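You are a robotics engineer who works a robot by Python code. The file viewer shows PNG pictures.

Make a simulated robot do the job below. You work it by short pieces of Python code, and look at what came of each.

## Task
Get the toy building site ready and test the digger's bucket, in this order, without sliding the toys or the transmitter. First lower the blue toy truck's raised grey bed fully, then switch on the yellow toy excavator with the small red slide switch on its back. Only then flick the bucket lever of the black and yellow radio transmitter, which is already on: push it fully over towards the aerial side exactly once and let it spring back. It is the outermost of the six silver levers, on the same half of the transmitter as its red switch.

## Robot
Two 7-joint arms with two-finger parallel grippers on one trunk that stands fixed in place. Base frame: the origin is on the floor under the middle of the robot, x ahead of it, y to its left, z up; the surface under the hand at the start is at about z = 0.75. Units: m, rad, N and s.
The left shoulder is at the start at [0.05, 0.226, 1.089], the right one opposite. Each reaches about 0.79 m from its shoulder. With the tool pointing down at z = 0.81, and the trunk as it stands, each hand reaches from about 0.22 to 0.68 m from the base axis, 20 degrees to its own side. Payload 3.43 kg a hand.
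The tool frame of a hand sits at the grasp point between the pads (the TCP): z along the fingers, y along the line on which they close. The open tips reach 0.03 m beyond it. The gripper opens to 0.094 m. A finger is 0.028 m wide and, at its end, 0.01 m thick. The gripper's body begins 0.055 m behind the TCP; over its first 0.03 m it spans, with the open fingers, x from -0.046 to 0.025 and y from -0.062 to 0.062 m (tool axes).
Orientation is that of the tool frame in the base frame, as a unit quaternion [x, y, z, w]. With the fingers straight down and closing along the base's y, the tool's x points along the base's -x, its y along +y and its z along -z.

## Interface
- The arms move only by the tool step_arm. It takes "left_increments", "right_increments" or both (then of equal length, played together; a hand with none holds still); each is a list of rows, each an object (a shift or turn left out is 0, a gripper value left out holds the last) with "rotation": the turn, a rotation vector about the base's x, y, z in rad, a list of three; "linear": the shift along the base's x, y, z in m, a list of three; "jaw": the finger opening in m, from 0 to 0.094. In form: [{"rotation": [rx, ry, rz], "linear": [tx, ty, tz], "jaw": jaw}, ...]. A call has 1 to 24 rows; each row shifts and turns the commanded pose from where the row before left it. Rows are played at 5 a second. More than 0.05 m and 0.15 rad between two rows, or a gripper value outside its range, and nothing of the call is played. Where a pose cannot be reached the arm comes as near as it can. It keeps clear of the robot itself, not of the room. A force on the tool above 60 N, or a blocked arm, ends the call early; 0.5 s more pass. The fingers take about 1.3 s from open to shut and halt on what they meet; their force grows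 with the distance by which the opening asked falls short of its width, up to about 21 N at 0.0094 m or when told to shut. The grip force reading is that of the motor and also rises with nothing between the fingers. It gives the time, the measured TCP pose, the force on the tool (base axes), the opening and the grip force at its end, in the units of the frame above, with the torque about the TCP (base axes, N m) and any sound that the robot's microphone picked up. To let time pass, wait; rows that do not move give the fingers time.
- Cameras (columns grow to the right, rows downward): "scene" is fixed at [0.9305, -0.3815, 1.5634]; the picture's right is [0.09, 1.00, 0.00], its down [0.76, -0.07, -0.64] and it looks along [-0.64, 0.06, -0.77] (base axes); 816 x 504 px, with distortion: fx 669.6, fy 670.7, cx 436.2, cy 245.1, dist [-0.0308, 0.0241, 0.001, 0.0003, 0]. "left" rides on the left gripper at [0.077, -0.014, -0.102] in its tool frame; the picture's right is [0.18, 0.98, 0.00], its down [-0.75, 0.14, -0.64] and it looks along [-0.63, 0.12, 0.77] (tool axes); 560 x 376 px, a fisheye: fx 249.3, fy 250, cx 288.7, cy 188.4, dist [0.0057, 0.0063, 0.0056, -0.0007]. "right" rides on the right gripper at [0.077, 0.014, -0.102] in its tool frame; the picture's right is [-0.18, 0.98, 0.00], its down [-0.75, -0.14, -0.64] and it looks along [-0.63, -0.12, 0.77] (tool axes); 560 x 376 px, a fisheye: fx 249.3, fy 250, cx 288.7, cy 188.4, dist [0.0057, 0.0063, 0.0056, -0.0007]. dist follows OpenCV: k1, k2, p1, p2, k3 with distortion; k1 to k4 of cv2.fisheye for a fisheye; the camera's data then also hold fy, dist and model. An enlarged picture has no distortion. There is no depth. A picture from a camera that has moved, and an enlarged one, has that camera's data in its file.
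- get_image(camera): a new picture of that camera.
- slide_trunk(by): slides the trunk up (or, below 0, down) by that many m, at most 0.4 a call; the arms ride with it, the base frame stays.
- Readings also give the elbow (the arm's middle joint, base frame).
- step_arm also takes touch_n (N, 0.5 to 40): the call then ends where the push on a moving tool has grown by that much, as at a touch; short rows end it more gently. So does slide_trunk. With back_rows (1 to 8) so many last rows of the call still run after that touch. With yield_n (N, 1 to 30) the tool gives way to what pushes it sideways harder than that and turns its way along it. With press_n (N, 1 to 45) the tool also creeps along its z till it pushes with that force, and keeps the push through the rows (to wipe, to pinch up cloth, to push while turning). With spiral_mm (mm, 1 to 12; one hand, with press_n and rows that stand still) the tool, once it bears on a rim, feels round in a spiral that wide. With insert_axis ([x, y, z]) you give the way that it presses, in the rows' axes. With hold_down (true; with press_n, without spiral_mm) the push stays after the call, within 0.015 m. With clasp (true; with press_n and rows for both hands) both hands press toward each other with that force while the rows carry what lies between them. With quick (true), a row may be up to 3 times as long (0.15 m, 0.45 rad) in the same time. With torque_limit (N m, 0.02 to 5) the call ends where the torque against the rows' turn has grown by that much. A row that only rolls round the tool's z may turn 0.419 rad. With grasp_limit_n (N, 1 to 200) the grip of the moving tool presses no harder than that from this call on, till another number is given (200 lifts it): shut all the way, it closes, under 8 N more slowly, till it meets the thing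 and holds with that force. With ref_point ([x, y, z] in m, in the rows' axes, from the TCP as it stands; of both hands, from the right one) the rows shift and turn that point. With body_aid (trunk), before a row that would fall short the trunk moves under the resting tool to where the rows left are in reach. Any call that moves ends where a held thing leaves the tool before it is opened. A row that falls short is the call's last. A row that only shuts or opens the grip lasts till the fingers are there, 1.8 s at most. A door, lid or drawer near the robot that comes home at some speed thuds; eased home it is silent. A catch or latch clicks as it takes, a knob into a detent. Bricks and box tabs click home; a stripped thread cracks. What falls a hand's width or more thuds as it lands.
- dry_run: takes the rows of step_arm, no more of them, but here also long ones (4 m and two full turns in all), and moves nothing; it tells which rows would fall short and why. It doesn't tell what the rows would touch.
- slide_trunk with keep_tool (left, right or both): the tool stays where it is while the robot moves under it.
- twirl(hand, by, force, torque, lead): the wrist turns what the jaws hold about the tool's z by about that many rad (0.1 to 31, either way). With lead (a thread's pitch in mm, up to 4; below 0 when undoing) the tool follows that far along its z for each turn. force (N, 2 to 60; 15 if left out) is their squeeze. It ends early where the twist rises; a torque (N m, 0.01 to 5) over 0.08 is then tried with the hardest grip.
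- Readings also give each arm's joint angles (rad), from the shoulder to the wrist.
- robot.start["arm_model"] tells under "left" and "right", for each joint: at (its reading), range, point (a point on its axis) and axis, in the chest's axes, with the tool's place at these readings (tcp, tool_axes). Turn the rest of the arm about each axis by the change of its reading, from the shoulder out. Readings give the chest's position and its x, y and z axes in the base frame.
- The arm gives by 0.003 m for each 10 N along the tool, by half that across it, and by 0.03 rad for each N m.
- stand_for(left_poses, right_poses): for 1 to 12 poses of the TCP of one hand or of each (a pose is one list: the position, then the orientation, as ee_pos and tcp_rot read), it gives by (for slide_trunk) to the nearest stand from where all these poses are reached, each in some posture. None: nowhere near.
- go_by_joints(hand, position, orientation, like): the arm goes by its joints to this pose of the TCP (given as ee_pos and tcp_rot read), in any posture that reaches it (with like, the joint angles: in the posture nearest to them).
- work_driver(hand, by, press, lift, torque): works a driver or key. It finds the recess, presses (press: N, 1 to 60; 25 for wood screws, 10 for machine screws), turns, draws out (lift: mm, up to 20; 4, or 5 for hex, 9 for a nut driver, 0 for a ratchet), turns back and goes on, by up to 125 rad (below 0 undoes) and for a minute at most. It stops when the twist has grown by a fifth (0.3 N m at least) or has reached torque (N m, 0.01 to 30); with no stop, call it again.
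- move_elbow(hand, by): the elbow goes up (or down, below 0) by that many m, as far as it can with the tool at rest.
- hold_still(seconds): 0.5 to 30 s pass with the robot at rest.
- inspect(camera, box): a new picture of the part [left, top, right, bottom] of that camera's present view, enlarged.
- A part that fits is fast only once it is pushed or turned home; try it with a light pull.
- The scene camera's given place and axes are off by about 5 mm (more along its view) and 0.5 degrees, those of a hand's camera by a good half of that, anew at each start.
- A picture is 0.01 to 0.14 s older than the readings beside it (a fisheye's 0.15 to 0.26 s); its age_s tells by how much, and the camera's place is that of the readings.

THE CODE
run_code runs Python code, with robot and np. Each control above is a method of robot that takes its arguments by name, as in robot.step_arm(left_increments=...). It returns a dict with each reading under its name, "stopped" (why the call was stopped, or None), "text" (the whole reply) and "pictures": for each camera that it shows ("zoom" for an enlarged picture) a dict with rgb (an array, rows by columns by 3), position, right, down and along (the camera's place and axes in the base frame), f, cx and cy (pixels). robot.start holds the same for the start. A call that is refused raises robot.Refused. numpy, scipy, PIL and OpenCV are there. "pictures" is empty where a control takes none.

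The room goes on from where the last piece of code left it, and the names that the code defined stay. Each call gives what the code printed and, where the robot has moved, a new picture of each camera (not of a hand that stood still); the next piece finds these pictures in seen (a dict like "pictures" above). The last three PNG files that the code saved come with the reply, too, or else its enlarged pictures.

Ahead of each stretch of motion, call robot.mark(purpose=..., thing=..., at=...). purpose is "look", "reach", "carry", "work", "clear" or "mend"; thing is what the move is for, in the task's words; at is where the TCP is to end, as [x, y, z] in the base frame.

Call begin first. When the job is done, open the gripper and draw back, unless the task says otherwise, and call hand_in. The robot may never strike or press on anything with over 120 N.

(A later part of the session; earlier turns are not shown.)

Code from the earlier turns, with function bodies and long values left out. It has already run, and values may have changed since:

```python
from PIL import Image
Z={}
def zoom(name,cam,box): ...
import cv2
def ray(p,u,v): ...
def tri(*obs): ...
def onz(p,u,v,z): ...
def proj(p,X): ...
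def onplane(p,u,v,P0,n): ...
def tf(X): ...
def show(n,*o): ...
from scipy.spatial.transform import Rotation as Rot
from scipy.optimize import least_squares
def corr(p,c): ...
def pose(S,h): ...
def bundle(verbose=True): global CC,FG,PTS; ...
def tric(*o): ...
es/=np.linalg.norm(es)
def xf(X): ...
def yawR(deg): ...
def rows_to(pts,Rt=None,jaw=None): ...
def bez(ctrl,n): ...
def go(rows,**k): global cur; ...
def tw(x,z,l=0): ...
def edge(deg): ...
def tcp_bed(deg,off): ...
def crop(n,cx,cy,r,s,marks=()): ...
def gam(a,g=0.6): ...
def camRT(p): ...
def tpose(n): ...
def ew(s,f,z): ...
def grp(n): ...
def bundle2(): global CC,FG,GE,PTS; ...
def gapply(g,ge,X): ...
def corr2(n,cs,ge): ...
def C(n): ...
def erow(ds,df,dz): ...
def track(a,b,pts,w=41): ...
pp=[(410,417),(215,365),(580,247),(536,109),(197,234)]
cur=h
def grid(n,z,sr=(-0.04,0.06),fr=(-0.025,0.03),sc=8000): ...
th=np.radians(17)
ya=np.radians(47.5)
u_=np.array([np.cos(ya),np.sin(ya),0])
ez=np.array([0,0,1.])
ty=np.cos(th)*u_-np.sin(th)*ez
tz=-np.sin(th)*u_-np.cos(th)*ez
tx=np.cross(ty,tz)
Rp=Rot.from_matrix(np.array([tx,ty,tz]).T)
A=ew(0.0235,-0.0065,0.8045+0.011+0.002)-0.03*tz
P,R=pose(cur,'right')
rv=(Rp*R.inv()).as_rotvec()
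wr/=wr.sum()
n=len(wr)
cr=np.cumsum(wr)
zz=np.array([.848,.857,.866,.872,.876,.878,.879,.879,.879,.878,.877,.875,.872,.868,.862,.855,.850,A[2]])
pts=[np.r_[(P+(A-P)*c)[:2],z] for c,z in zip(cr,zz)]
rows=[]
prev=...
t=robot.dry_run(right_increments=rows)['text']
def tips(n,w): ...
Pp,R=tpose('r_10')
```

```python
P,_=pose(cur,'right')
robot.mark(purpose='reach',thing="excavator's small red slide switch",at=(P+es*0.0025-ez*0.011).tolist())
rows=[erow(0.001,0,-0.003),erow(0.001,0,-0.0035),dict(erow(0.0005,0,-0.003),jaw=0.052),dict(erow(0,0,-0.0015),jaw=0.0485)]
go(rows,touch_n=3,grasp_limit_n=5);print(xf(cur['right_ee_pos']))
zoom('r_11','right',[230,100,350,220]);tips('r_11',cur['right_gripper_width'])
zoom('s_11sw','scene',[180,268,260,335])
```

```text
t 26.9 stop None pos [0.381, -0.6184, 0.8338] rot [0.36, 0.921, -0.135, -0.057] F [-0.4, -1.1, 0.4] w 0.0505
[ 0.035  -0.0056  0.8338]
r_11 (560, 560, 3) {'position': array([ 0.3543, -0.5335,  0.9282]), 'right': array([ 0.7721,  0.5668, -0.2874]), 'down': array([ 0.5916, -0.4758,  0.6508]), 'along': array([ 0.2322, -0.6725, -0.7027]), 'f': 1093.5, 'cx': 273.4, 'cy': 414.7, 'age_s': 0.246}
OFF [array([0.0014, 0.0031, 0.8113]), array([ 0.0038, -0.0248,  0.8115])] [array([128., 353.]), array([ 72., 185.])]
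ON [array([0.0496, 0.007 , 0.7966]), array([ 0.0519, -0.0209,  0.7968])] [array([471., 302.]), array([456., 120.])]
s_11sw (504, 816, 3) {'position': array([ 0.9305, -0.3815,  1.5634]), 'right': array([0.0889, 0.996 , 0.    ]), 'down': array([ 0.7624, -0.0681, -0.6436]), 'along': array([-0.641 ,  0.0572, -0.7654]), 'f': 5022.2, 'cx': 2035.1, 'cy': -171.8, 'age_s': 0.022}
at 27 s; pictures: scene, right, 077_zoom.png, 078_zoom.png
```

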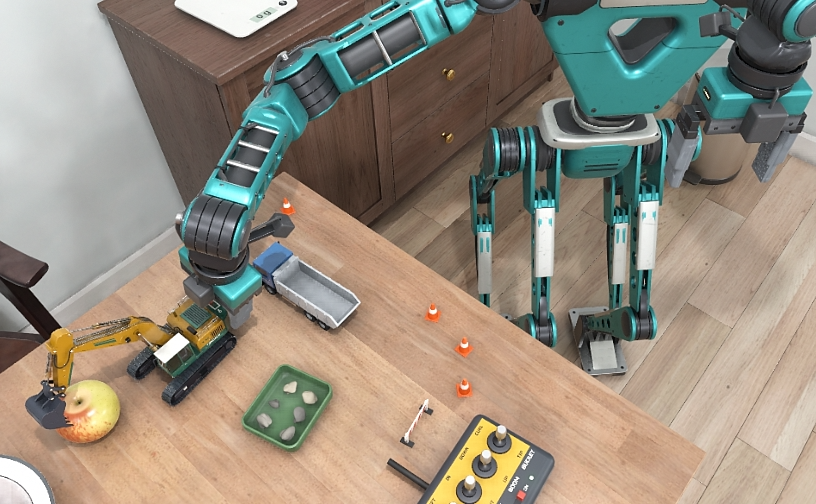

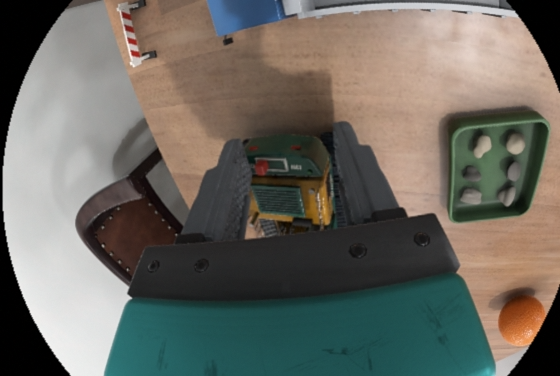

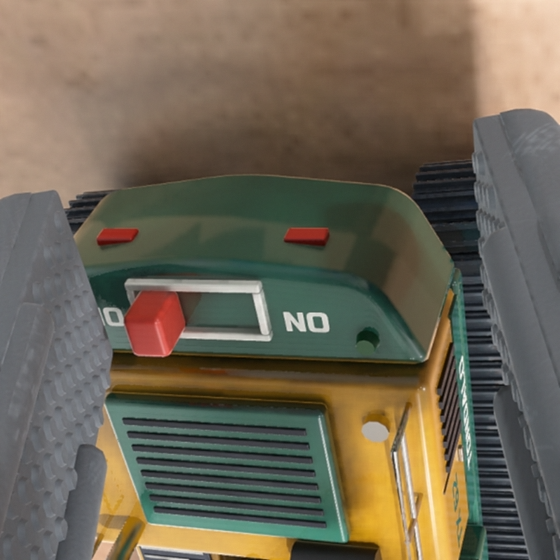

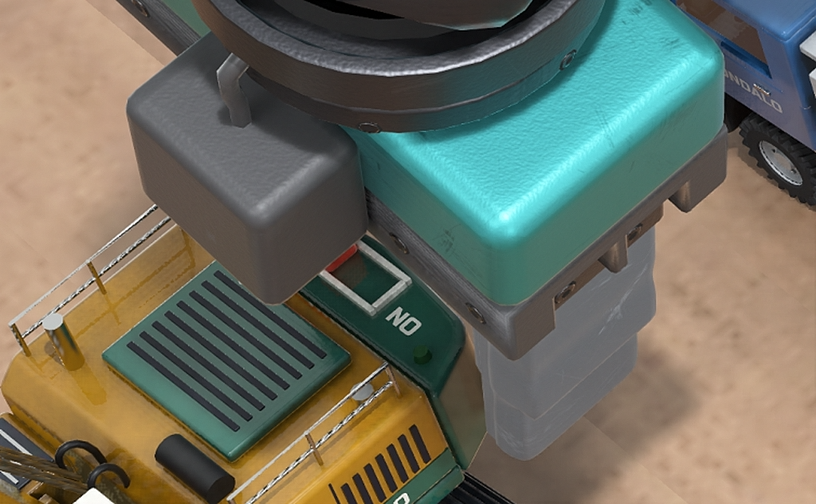

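```python
for nm,a,b in [('knob',(324,232),(146,339)),('led',(421,353),(366,347)),('fr1',(373,316),(272,340)),('fr2',(411,283),(261,282)),('g1',(222,256),(108,394)),('g2',(351,356),(327,404)),('cap',(365,393),(374,431))]:
    x,e=tric(('s_10sw',*a),('r_11',*b));print(nm,xf(x),e)
# PnP in the tool frame with the toy's own geometry
def pnp_tool(n,obs):
    p=corr(Z[n],CC[1]);Pp,R=tpose(n)
    def res(x):
        Rz=Rot.from_euler('z',x[3]);return np.concatenate([proj(p,Rz.apply(PTS[k]-PTS['sw'])+PTS['sw']+x[:3])-uv for k,uv in obs.items()])
    s=least_squares(res,np.zeros(4),x_scale=[.001,.001,.001,.01]);x=s.x;print('fit',x.round(4),np.degrees(x[3]).round(1),np.abs(s.fun).max().round(1))
    return lambda X: xf(Rot.from_euler('z',-x[3]).apply(Pp+R.apply(X)-x[:3]-PTS['sw'])+PTS['sw'])
f=pnp_tool('r_11',{'sw':(146,339),'led':(366,347),'fr1':(272,340),'fr2':(261,282),'g1':(108,394),'g2':(327,404),'cap':(374,431),'g3':(145,523)})
print([f([x,y,.03]) for x,y in((-.014,-.026),(-.014,.026))])
```

```text
knob [0.005  0.0005 0.8119] [0.0006, 0.0006]
led [0.0353 0.0079 0.806 ] [0.0008, 0.0008]
fr1 [0.0211 0.0066 0.8051] [0.0006, 0.0006]
fr2 [ 0.0215 -0.0029  0.8042] [0.0009, 0.0009]
g1 [-0.0087  0.0135  0.8085] [0.0011, 0.0011]
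g2 [0.0276 0.0163 0.8087] [0.0013, 0.0013]
cap [0.0348 0.0208 0.8091] [0.0005, 0.0005]
fit [ 0.0018  0.006  -0.0021 -0.0852] -4.9 5.1
[array([-0.0047,  0.0058,  0.8136]), array([0.045 , 0.0056, 0.7985])]
at 27 s; pictures: none, as the robot has not moved
```

```python
P,_=pose(cur,'right')
robot.mark(purpose='work',thing="excavator's small red slide switch",at=(P-es*0.0025).tolist())
rows=[dict(erow(-0.0015,0,-0.0007),jaw=0.0475),dict(erow(-0.001,0,-0.0005),jaw=0.044),dict(erow(0,0,0),jaw=0.0405)]
go(rows,grasp_limit_n=5);print(xf(cur['right_ee_pos']),cur['right_finger_force'])
zoom('r_12','right',[230,100,350,220]);tips('r_12',cur['right_gripper_width'])
zoom('s_12sw','scene',[180,268,260,335])
```

```text
t 28.1 stop None pos [0.3799, -0.619, 0.8331] rot [0.359, 0.922, -0.136, -0.056] F [0.2, 1.2, 0.8] w 0.0396
[ 0.0338 -0.0061  0.8331] 1.3
r_12 (560, 560, 3) {'position': array([ 0.3535, -0.5363,  0.9278]), 'right': array([ 0.7714,  0.5677, -0.2876]), 'down': array([ 0.5924, -0.4755,  0.6504]), 'along': array([ 0.2324, -0.672 , -0.7031]), 'f': 1093.5, 'cx': 273.4, 'cy': 414.7, 'age_s': 0.228}
OFF [array([0.004 , 0.0046, 0.8093]), array([ 0.0063, -0.0233,  0.8095])] [array([164., 348.]), array([112., 179.])]
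ON [array([0.0418, 0.0077, 0.7978]), array([ 0.0441, -0.0202,  0.798 ])] [array([433., 308.]), array([413., 128.])]
s_12sw (504, 816, 3) {'position': array([ 0.9305, -0.3815,  1.5634]), 'right': array([0.0889, 0.996 , 0.    ]), 'down': array([ 0.7624, -0.0681, -0.6436]), 'along': array([-0.641 ,  0.0572, -0.7654]), 'f': 5022.2, 'cx': 2035.1, 'cy': -171.8, 'age_s': 0.038}
at 28 s; pictures: scene, right, 081_zoom.png, 082_zoom.png
```

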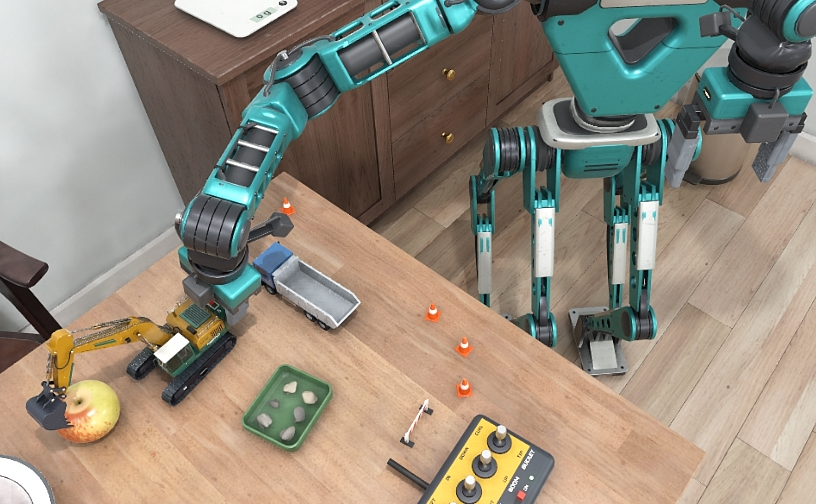

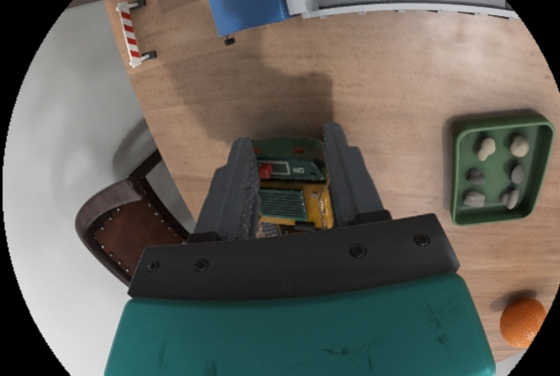

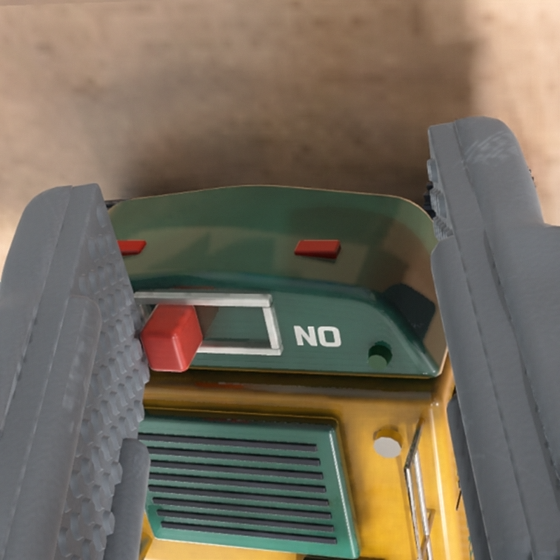

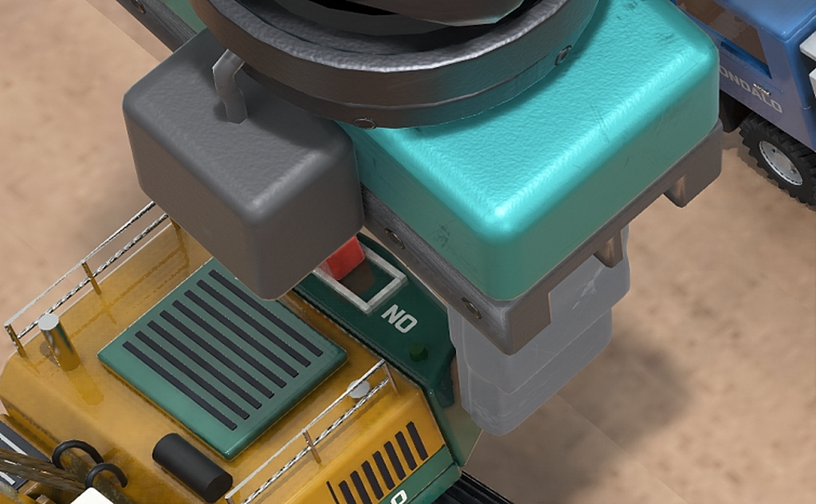

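```python
rows=[dict(erow(0.0003,0,0.0002),jaw=0.037),dict(erow(0.0002,0,0.0001),jaw=0.037),dict(erow(0.0003,0,0.0002),jaw=0.0335),dict(erow(0.0002,0,0.0001),jaw=0.0335),dict(erow(0,0,0),jaw=0.030)]
go(rows,grasp_limit_n=5);print(xf(cur['right_ee_pos']),cur['right_finger_force'],cur['text'].split('\n')[-2:])
zoom('r_13','right',[230,100,350,220]);tips('r_13',cur['right_gripper_width'])
zoom('s_13sw','scene',[180,268,260,335])
zoom('s_13e','scene',[120,280,250,410]);print(track('s_exc','s_13e',pp,25))
```

```text
t 29.3 stop None pos [0.381, -0.6184, 0.8335] rot [0.361, 0.921, -0.136, -0.058] F [-0.2, 0.9, 2.4] w 0.0344
[ 0.035  -0.0056  0.8335] 3.7 ['chest axes: [[1.0, 0.0, 0.0001], [0.0, 1.0, -0.0004], [-0.0001, 0.0004, 1.0]]', 'heard: click']
r_13 (560, 560, 3) {'position': array([ 0.3537, -0.5343,  0.9281]), 'right': array([ 0.7727,  0.5643, -0.2907]), 'down': array([ 0.592 , -0.4754,  0.6509]), 'along': array([ 0.229 , -0.6751, -0.7014]), 'f': 1093.5, 'cx': 273.4, 'cy': 414.7, 'age_s': 0.244}
OFF [array([0.0075, 0.0036, 0.8091]), array([ 0.0099, -0.0243,  0.8093])] [array([181., 345.]), array([131., 175.])]
ON [array([0.0403, 0.0063, 0.799 ]), array([ 0.0427, -0.0216,  0.7992])] [array([414., 310.]), array([393., 131.])]
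s_13sw (504, 816, 3) {'position': array([ 0.9305, -0.3815,  1.5634]), 'right': array([0.0889, 0.996 , 0.    ]), 'down': array([ 0.7624, -0.0681, -0.6436]), 'along': array([-0.641 ,  0.0572, -0.7654]), 'f': 5022.2, 'cx': 2035.1, 'cy': -171.8, 'age_s': 0.02}
s_13e (504, 816, 3) {'position': array([ 0.9305, -0.3815,  1.5634]), 'right': array([0.0889, 0.996 , 0.    ]), 'down': array([ 0.7624, -0.0681, -0.6436]), 'along': array([-0.641 ,  0.0572, -0.7654]), 'f': 2582.6, 'cx': 1381.8, 'cy': -134.8, 'age_s': 0.02}
[[ -3.97   3.25]
 [ -4.4    2.09]
 [ -4.61   1.93]
 [ 76.06 -16.01]
 [-12.83   2.38]]
at 29 s; pictures: scene, right, 085_zoom.png, 086_zoom.png, 087_zoom.png
```

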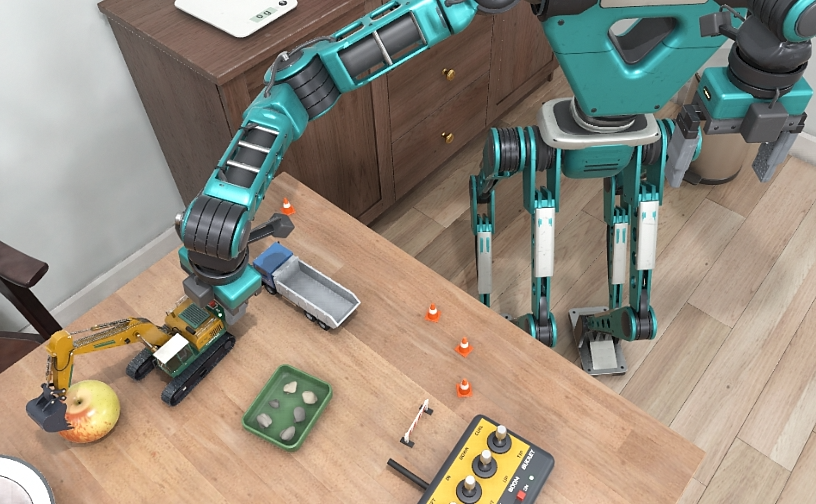

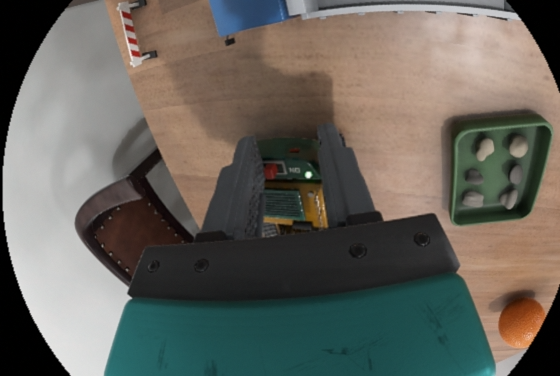

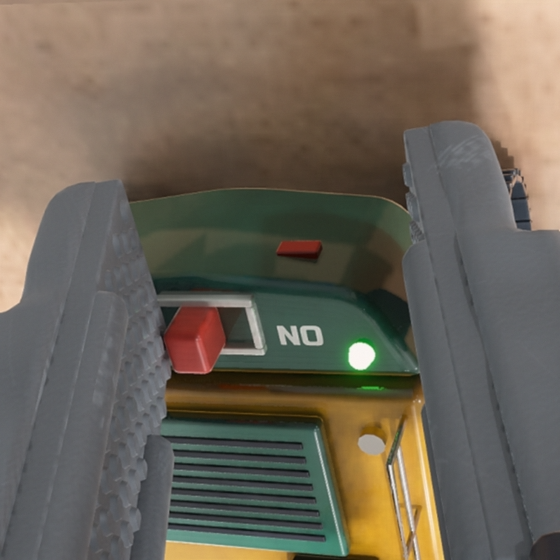

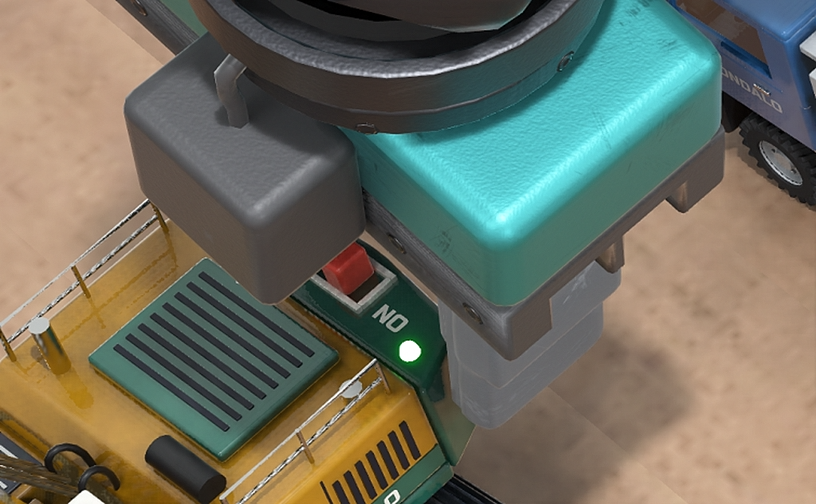

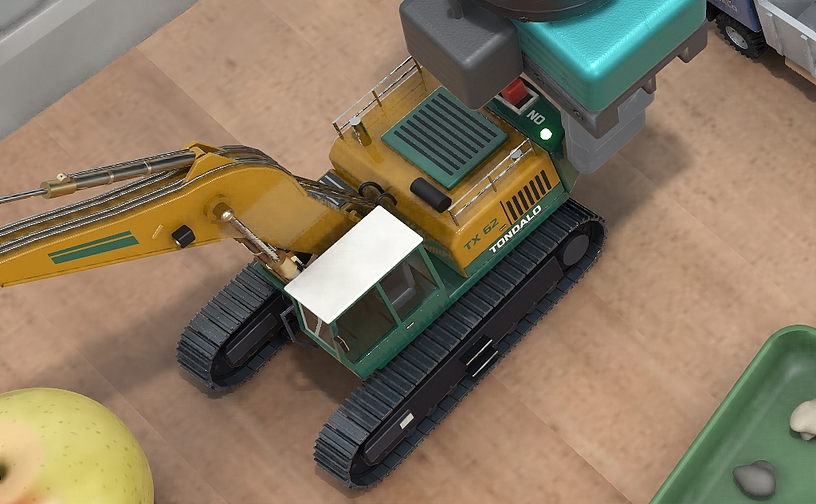

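```python
rows=[dict(erow(0,0,0.0008),jaw=0.030),dict(erow(0,0,0.0007),jaw=0.027),dict(erow(0,0,0),jaw=0.027),dict(erow(0,0,0),jaw=0.027),dict(erow(0,0,0),jaw=0.027)]
go(rows,grasp_limit_n=5);print(xf(cur['right_ee_pos']),cur['right_finger_force'],cur.get('right_mean force'),cur['text'].split('\n')[-1:])
zoom('r_14','right',[230,100,350,220]);tips('r_14',cur['right_gripper_width'])
zoom('s_14sw','scene',[180,268,260,335])
zoom('s_14e','scene',[120,280,250,410]);print(track('s_exc','s_14e',pp,25))
```

```text
t 31.0 stop None pos [0.3799, -0.6197, 0.8345] rot [0.36, 0.921, -0.136, -0.054] F [-0.3, 1.6, 2.2] w 0.0313
[ 0.0333 -0.0056  0.8345] 4.3 [0.29, 1.47, 1.05] ['chest axes: [[1.0, 0.0, 0.0001], [0.0, 1.0, -0.0004], [-0.0001, 0.0004, 1.0]]']
r_14 (560, 560, 3) {'position': array([ 0.3543, -0.5363,  0.9286]), 'right': array([ 0.7721,  0.5681, -0.2845]), 'down': array([ 0.5898, -0.4745,  0.6534]), 'along': array([ 0.2363, -0.6723, -0.7015]), 'f': 1093.5, 'cx': 273.4, 'cy': 414.7, 'age_s': 0.226}
OFF [array([0.0088, 0.0061, 0.809 ]), array([ 0.0111, -0.0218,  0.8091])] [array([191., 344.]), array([142., 173.])]
ON [array([0.0387, 0.0085, 0.8   ]), array([ 0.041 , -0.0194,  0.8001])] [array([404., 312.]), array([380., 133.])]
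s_14sw (504, 816, 3) {'position': array([ 0.9305, -0.3815,  1.5634]), 'right': array([0.0889, 0.996 , 0.    ]), 'down': array([ 0.7624, -0.0681, -0.6436]), 'along': array([-0.641 ,  0.0572, -0.7654]), 'f': 5022.2, 'cx': 2035.1, 'cy': -171.8, 'age_s': 0.035}
s_14e (504, 816, 3) {'position': array([ 0.9305, -0.3815,  1.5634]), 'right': array([0.0889, 0.996 , 0.    ]), 'down': array([ 0.7624, -0.0681, -0.6436]), 'along': array([-0.641 ,  0.0572, -0.7654]), 'f': 2582.6, 'cx': 1381.8, 'cy': -134.8, 'age_s': 0.035}
[[ -5.64   4.19]
 [ -7.28   7.09]
 [ -7.51   1.96]
 [ 68.85 -22.54]
 [-14.29   5.35]]
at 31 s; pictures: scene, right, 090_zoom.png, 091_zoom.png, 092_zoom.png
```

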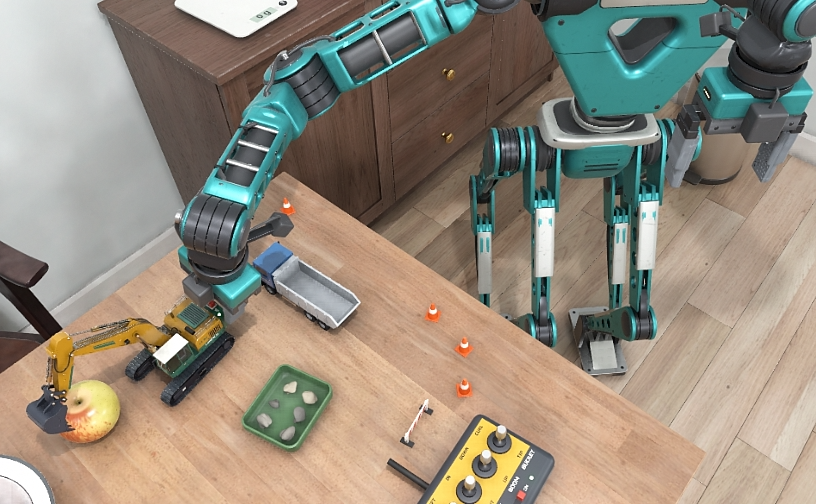

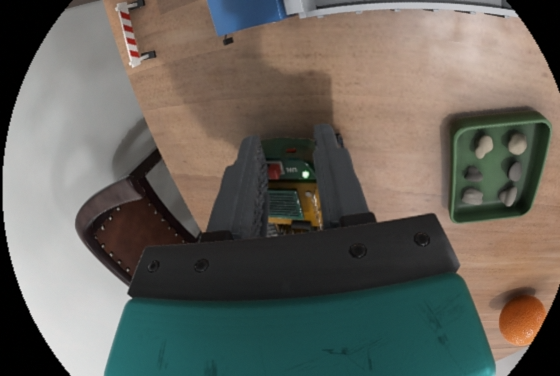

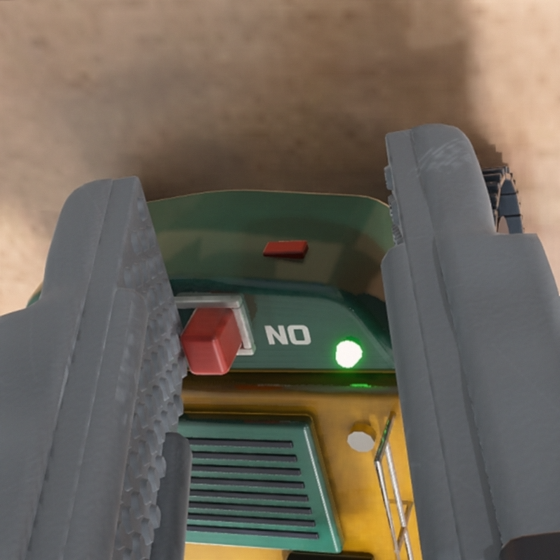

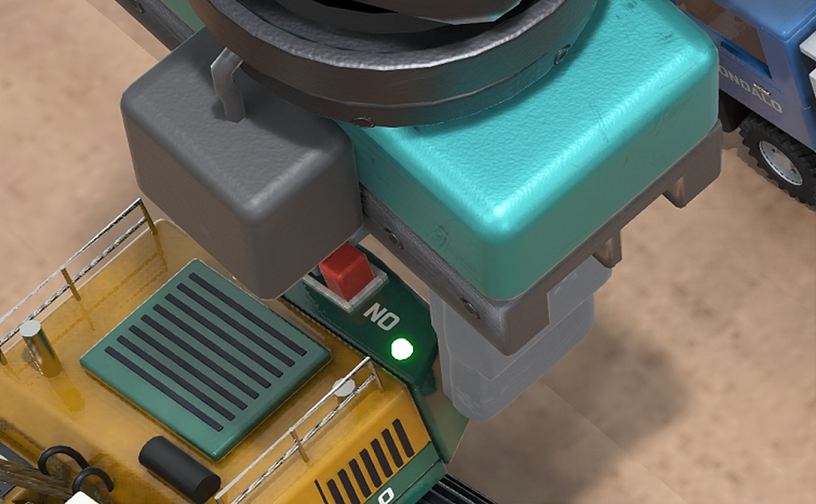

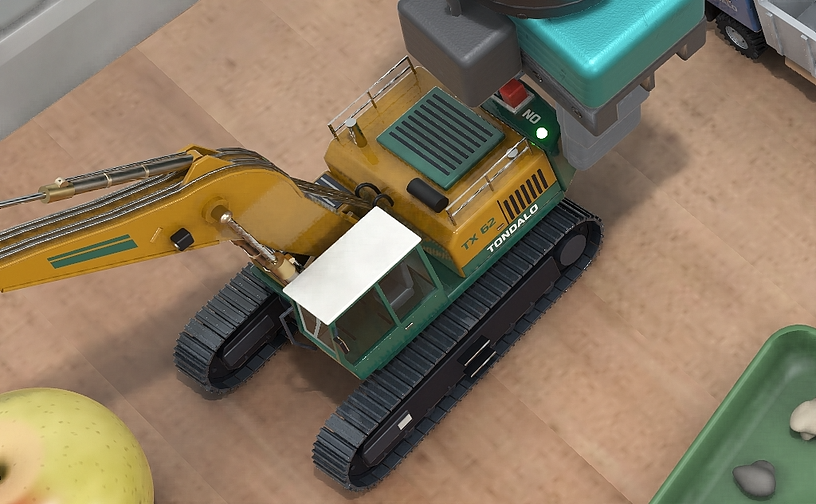

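```python
row_=PTS['lv3']-PTS['lv1'];row_[2]=0;row_/=np.linalg.norm(row_);aer=np.array([row_[1],-row_[0],0]);print(row_,aer)
L0=PTS['lv1']*[1,1,0]
def lw(a,r,z): return L0+aer*a+row_*r+ez*z
def lf(X):
    X=np.array(X)-L0;return np.round([X@aer,X@row_,X[2]],4)
print('ring',lf(tric(('s_tx',512,230),('l_tx',393,248))[0]),'aerial',lf(tric(('s_tx',38,311),('l_tx',126,208))[0]),'red',lf(onz(C('s_tx'),606,456,0.788)))
zoom('s_14tx','scene',[380,390,570,504]);zoom('s_14b','scene',[10,300,170,460])
Rl=yawR(np.degrees(np.arctan2(row_[1],row_[0])))
P,R=pose(cur,'right');U=P+ez*0.03+es*0.003;A=lw(-0.026,-0.003,0.838)
r1=[{'jaw':0.045},{'linear':(ez*0.006+es*0.001).tolist()},{'linear':(ez*0.011+es*0.001).tolist()},{'linear':(ez*0.013+es*0.001).tolist()}]
sv=cur;cur=dict(cur);cur['right_ee_pos']=U
pts=bez([U,U+[0.005,0.01,0.05],A+[-0.02,-0.01,0.075],A+[0.003,0.008,0.075],A],19);r2=rows_to(pts,Rl,0.0);cur=sv
print([lf(p).tolist() for p in pts[-8:]],max(np.linalg.norm(r['linear']) for r in r2))
print(robot.dry_run(right_increments=r1+r2)['text'])
```

```text
[ 0.7844054  -0.62024848  0.        ] [-0.62024848 -0.7844054   0.        ]
ring [-0.0001  0.      0.7814] aerial [0.1025 0.0909 0.7707] red [-0.0546  0.0446  0.788 ]
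s_14tx (504, 816, 3) {'position': array([ 0.9305, -0.3815,  1.5634]), 'right': array([0.0889, 0.996 , 0.    ]), 'down': array([ 0.7624, -0.0681, -0.6436]), 'along': array([-0.641 ,  0.0572, -0.7654]), 'f': 2864.8, 'cx': 241.4, 'cy': -612.9, 'age_s': 0.035}
s_14b (504, 816, 3) {'position': array([ 0.9305, -0.3815,  1.5634]), 'right': array([0.0889, 0.996 , 0.    ]), 'down': array([ 0.7624, -0.0681, -0.6436]), 'along': array([-0.641 ,  0.0572, -0.7654]), 'f': 2091.2, 'cx': 1381.8, 'cy': -171.7, 'age_s': 0.035}
[[0.0876, 0.0054, 0.9049], [0.0561, 0.0018, 0.9026], [0.0269, -0.0011, 0.8985], [0.0011, -0.0033, 0.8914], [-0.0183, -0.0043, 0.8789], [-0.0262, -0.004, 0.8616], [-0.0268, -0.0034, 0.8472], [-0.026, -0.003, 0.838]] 0.03467946808215807
every row is in reach
at 31 s; pictures: scene, 094_zoom.png, 095_zoom.png
```

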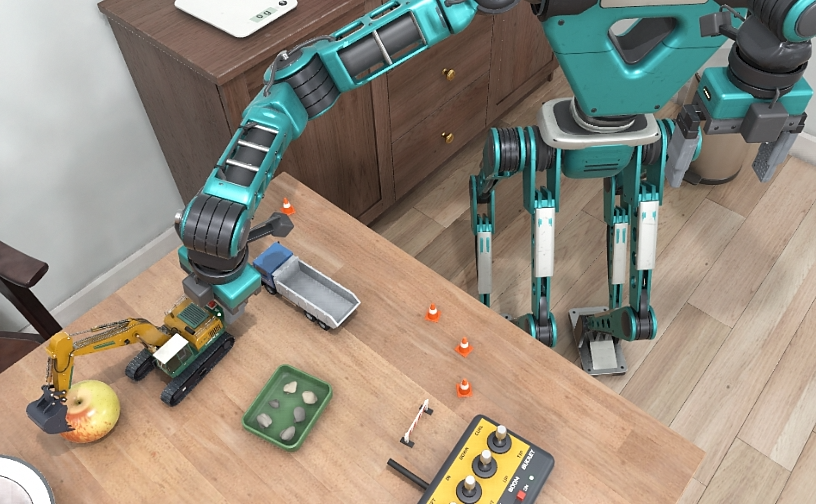

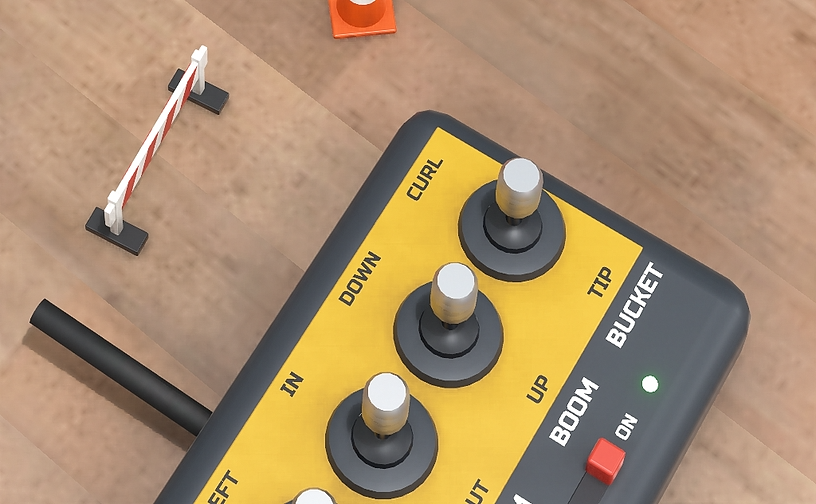

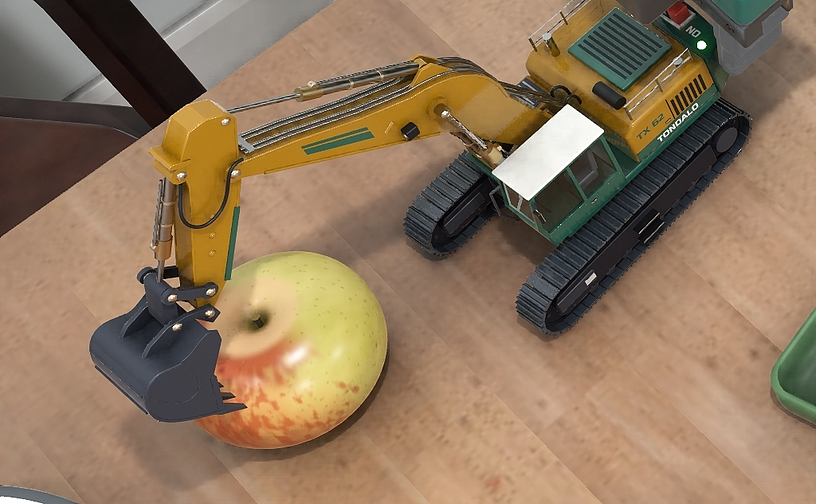

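```python
robot.mark(purpose='clear',thing="excavator's small red slide switch",at=U.tolist())
go(r1,grasp_limit_n=200)
robot.mark(purpose='reach',thing="bucket lever of the radio transmitter",at=A.tolist())
go(rows_to(pts,Rl,0.0));print(lf(cur['right_ee_pos']))
zoom('r_15','right',[190,90,330,230]);print(lf(tpose('r_15')[0]))
zoom('s_15tx','scene',[380,390,570,504]);zoom('s_15b','scene',[10,280,250,460])
```

```text
t 32.6 stop None pos [0.3816, -0.6168, 0.8662] rot [0.36, 0.921, -0.136, -0.054] F [0.2, 0.4, -0.9] w 0.045
t 36.8 stop None pos [0.6061, -0.2501, 0.8351] rot [0.331, 0.944, -0.002, 0.0] F [0.6, 0.2, -0.8] w 0.0
[-0.0258 -0.0042  0.8351]
r_15 (560, 560, 3) {'position': array([ 0.5567, -0.1887,  0.9384]), 'right': array([ 0.7572,  0.6531, -0.005 ]), 'down': array([ 0.5026, -0.5778,  0.643 ]), 'along': array([ 0.4172, -0.4895, -0.7657]), 'f': 907.1, 'cx': 400.0, 'cy': 398.4, 'age_s': 0.255}
[-0.028  -0.0057  0.8348]
s_15tx (504, 816, 3) {'position': array([ 0.9305, -0.3815,  1.5634]), 'right': array([0.0889, 0.996 , 0.    ]), 'down': array([ 0.7624, -0.0681, -0.6436]), 'along': array([-0.641 ,  0.0572, -0.7654]), 'f': 2864.8, 'cx': 241.4, 'cy': -612.9, 'age_s': 0.031}
s_15b (504, 816, 3) {'position': array([ 0.9305, -0.3815,  1.5634]), 'right': array([0.0889, 0.996 , 0.    ]), 'down': array([ 0.7624, -0.0681, -0.6436]), 'along': array([-0.641 ,  0.0572, -0.7654]), 'f': 1860.0, 'cx': 1228.9, 'cy': -97.1, 'age_s': 0.031}
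at 37 s; pictures: scene, right, 100_zoom.png, 101_zoom.png, 102_zoom.png
```

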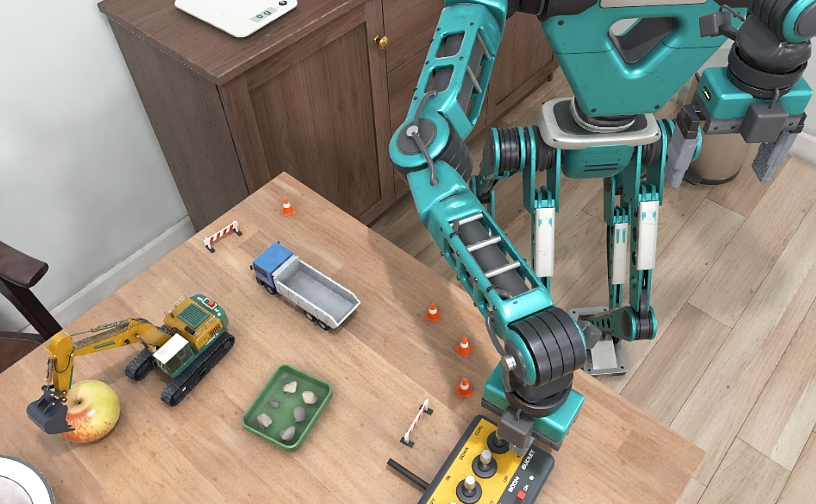

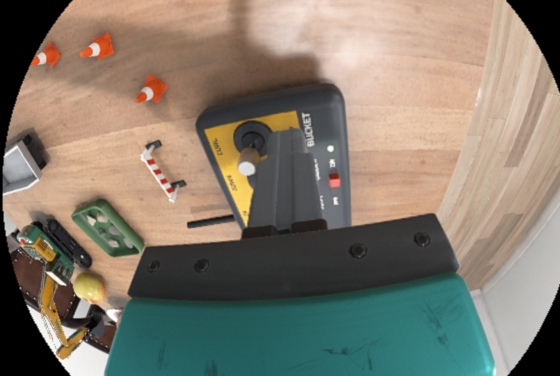

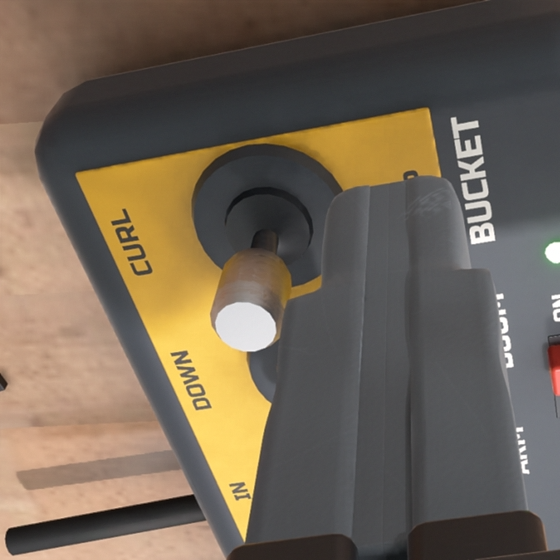

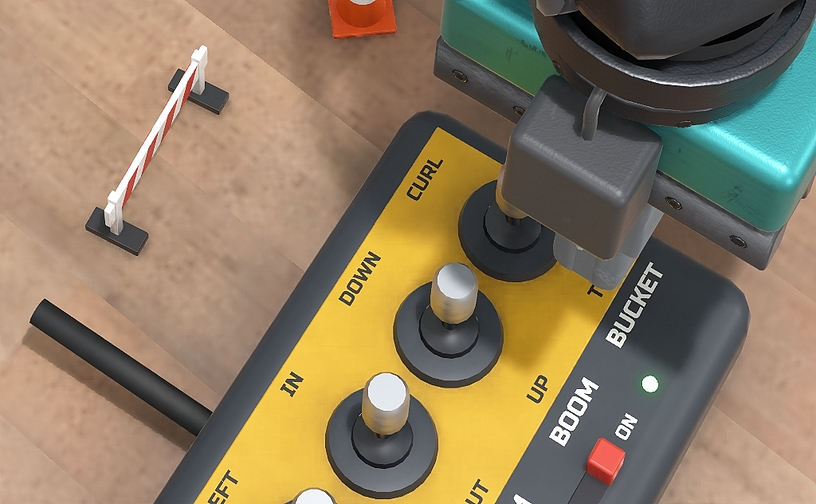

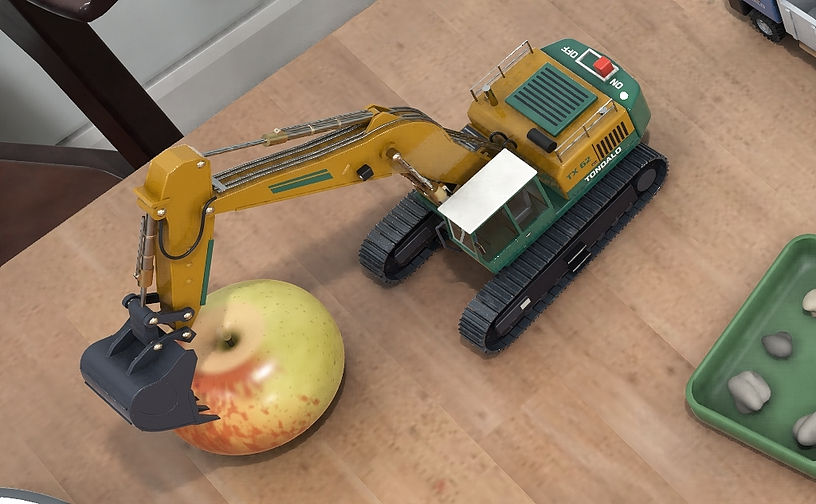

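```python
top,e=tric(('s_tx',520,175),('r_15',246,326));print(lf(top),e)
x,e=tric(('s_tx',438,127),('r_15',76,172));print(lf(x),e)
x,e=tric(('s_tx',643,247),('r_15',429,107));print(lf(x),e)
x,e=tric(('s_tx',513,227),('r_15',269,228));print('cap',lf(x),e)
Pp,R=tpose('r_15');print([lf(Pp+R.apply([x,-0.0105,.03])) for x in (-.014,.014)],[proj(C('s_15tx'),Pp+R.apply([-.014,y,.03])).round() for y in (-.01,0,.01)])
print('knob dia',np.linalg.norm(onz(C('r_15'),214,290,.807)-onz(C('r_15'),291,285,.807)))
print(track('s_14tx','s_15tx',[(292,384),(360,278),(573,412),(538,388),(220,488)],31))
```

```text
[ 0.0002 -0.0021  0.812 ] [0.0006, 0.0006]
[ 0.0343 -0.0182  0.7747] [0.0006, 0.0006]
[-0.0341 -0.0186  0.7757] [0.0005, 0.0005]
cap [-0.0001 -0.0019  0.7789] [0.0002, 0.0002]
[array([-0.0173,  0.0082,  0.8048]), array([-0.0174, -0.0198,  0.8049])] [array([558., 251.]), array([589., 270.]), array([621., 290.])]
knob dia 0.01294024729284567
[[ 0.  0.]
 [-0. -0.]
 [ 0.  0.]
 [-0. -0.]
 [-0. -0.]]
at 37 s; pictures: none, as the robot has not moved
```

```python
def lrow(da,dr=0,dz=0): return {'linear':(aer*da+row_*dr+ez*dz).tolist()}
def zq(name,cam,box):
    Z[name]=robot.inspect(camera=cam,box=box)['pictures']['zoom']
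P,_=pose(cur,'right');Pl=P.copy()
robot.mark(purpose='work',thing="bucket lever of the radio transmitter",at=(P+aer*0.025-ez*0.0045).tolist())
tp=[(292,384),(573,412),(538,388),(220,488),(626,426)]
go([lrow(0.002,0.0003,-0.002),lrow(0.0035,0.0004,-0.0018),lrow(0.004,0.0003,-0.0007),lrow(0.004),lrow(0.004),lrow(0.0035)])
for i in range(7):
    zq(f's_2{i}p','scene',[380,390,570,504])
    sh=np.linalg.norm(np.median(track('s_15tx',f's_2{i}p',tp,31),0));F=np.array(cur['right_wrist_force'])@aer
    print(i,lf(cur['right_ee_pos']),'shift px',sh,'F',F.round(2),cur['text'].split('\n')[-1][:40])
    if sh>0.5 or F<-2.2 or i==6: break
    go([lrow(0.002)])
zoom('r_16','right',[190,90,330,230]);print(lf(tpose('r_16')[0]))
zoom('s_16b','scene',[10,280,250,460])
```

```text
t 38.2 stop None pos [0.5944, -0.2685, 0.8338] rot [0.332, 0.943, -0.001, 0.002] F [0.2, 1.1, -0.2] w 0.0
0 [-0.0041 -0.002   0.8338] shift px 9.058173 F -0.99 chest axes: [[1.0, 0.0, 0.0001], [0.0, 1
r_16 (560, 560, 3) {'position': array([ 0.5457, -0.2089,  0.9355]), 'right': array([ 0.7578,  0.6524, -0.0035]), 'down': array([ 0.5015, -0.579 ,  0.6428]), 'along': array([ 0.4174, -0.4889, -0.7661]), 'f': 907.1, 'cx': 400.0, 'cy': 398.4, 'age_s': 0.254}
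[-0.0054 -0.0018  0.8319]
s_16b (504, 816, 3) {'position': array([ 0.9305, -0.3815,  1.5634]), 'right': array([0.0889, 0.996 , 0.    ]), 'down': array([ 0.7624, -0.0681, -0.6436]), 'along': array([-0.641 ,  0.0572, -0.7654]), 'f': 1860.0, 'cx': 1228.9, 'cy': -97.1, 'age_s': 0.026}
at 39 s; pictures: scene, right, 105_zoom.png, 106_zoom.png, 107_zoom.png
```

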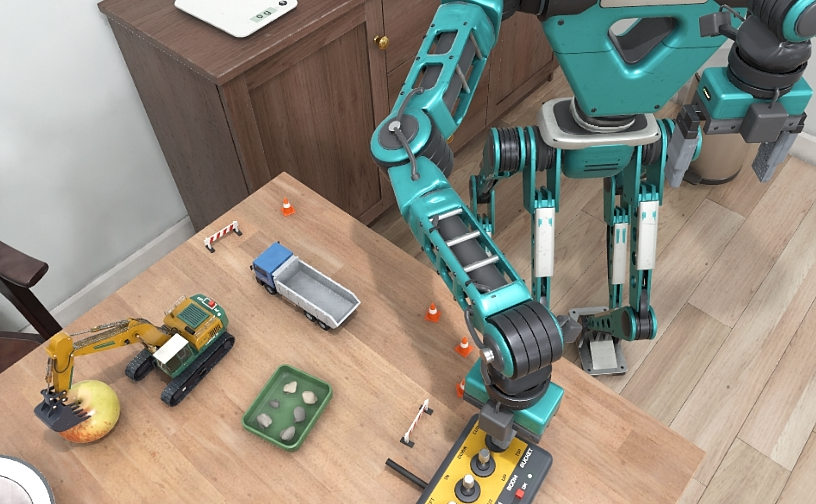

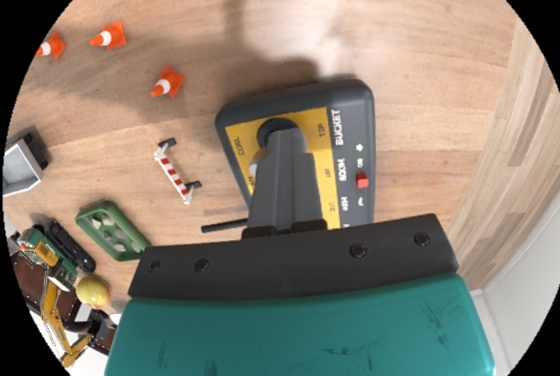

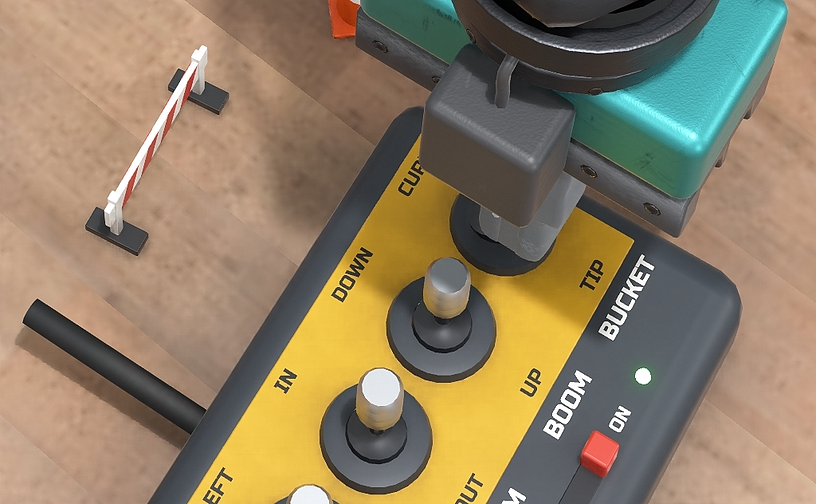

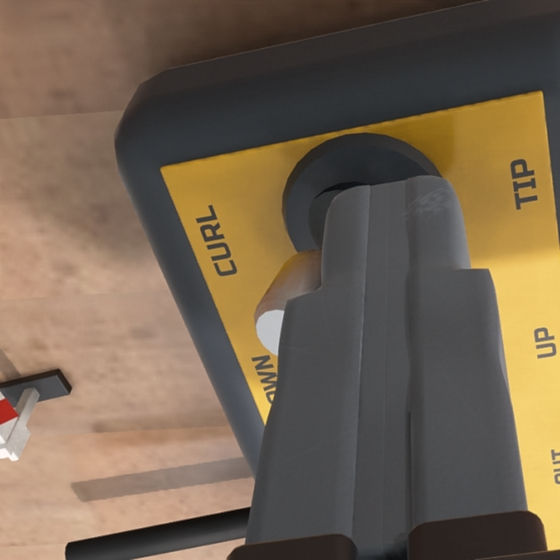

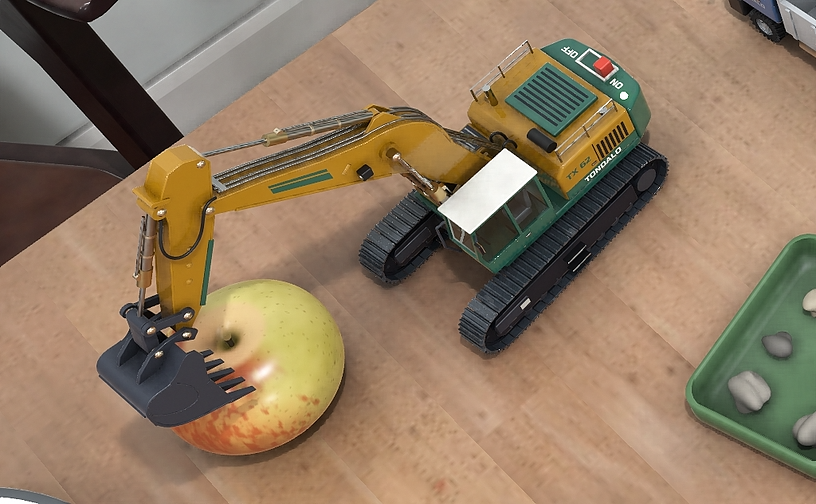

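```python
P,_=pose(cur,'right')
rows=[lrow(-0.005),lrow(-0.008),lrow(-0.006,0,0.004),lrow(-0.002,-0.001,0.014),lrow(0,-0.004,0.024),lrow(0.003,-0.010,0.028)]+[dict(r,jaw=0.094) for r in (lrow(0.01,-0.02,0.026),lrow(0.016,-0.026,0.02),lrow(0.018,-0.027,0.014),lrow(0.016,-0.022,0.009),lrow(0.01,-0.013,0.004),lrow(0.004,-0.005,0.001))]
robot.mark(purpose='clear',thing="bucket lever of the radio transmitter",at=(P+np.sum([r['linear'] for r in rows],0)).tolist())
go(rows);print(cur['text'].split('\n')[-1])
t0=lf(onplane(C('r_15'),246,326,lw(0,-0.0021,0),row_));t1=lf(onplane(C('r_16'),286,333,lw(0,-0.0021,0),row_))
c0_=lf(onz(C('r_15'),76,172,.775));c1_=lf(onz(C('r_16'),160,167,.775));print(t0,t1,c0_,c1_,np.degrees(np.arcsin((t1[0]-t0[0]-c1_[0]+c0_[0])/0.036)))
zoom('s_30tx','scene',[380,390,570,504]);zoom('s_30b','scene',[10,280,250,460]);zoom('s_30t','scene',[235,225,375,345])
print(track('s_14tx','s_30tx',[(520,178),(455,280),(386,390),(425,178),(360,278),(292,384)],51))
print(track('s_4','s_30t',[(546,427),(292,245),(426,380)],25))
```

```text
t 42.4 stop None pos [0.4589, -0.2311, 0.9746] rot [0.33, 0.944, 0.0, 0.0] F [0.6, -0.9, 0.2] w 0.0941
chest axes: [[1.0, 0.0, 0.0], [0.0, 1.0, 0.0], [0.0, 0.0, 1.0]]
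[-0.0005 -0.0021  0.812 ] [ 0.0131 -0.0021  0.8185] [ 0.0335 -0.0183  0.775 ] [ 0.0388 -0.0137  0.775 ] 13.329781821608076
s_30tx (504, 816, 3) {'position': array([ 0.9305, -0.3815,  1.5634]), 'right': array([0.0889, 0.996 , 0.    ]), 'down': array([ 0.7624, -0.0681, -0.6436]), 'along': array([-0.641 ,  0.0572, -0.7654]), 'f': 2864.8, 'cx': 241.4, 'cy': -612.9, 'age_s': 0.027}
s_30b (504, 816, 3) {'position': array([ 0.9305, -0.3815,  1.5634]), 'right': array([0.0889, 0.996 , 0.    ]), 'down': array([ 0.7624, -0.0681, -0.6436]), 'along': array([-0.641 ,  0.0572, -0.7654]), 'f': 1860.0, 'cx': 1228.9, 'cy': -97.1, 'age_s': 0.027}
s_30t (504, 816, 3) {'position': array([ 0.9305, -0.3815,  1.5634]), 'right': array([0.0889, 0.996 , 0.    ]), 'down': array([ 0.7624, -0.0681, -0.6436]), 'along': array([-0.641 ,  0.0572, -0.7654]), 'f': 2805.4, 'cx': 958.9, 'cy': 84.6, 'age_s': 0.027}
[[-7.67 -5.16]
 [-7.47 -5.2 ]
 [-6.03 -4.58]
 [-8.88 -4.59]
 [-7.54 -3.94]
 [-6.29 -3.27]]
[[ 0.2   0.07]
 [ 0.06 -0.11]
 [ 0.06  0.04]]
at 42 s; pictures: scene, right, 110_zoom.png, 111_zoom.png, 112_zoom.png
```

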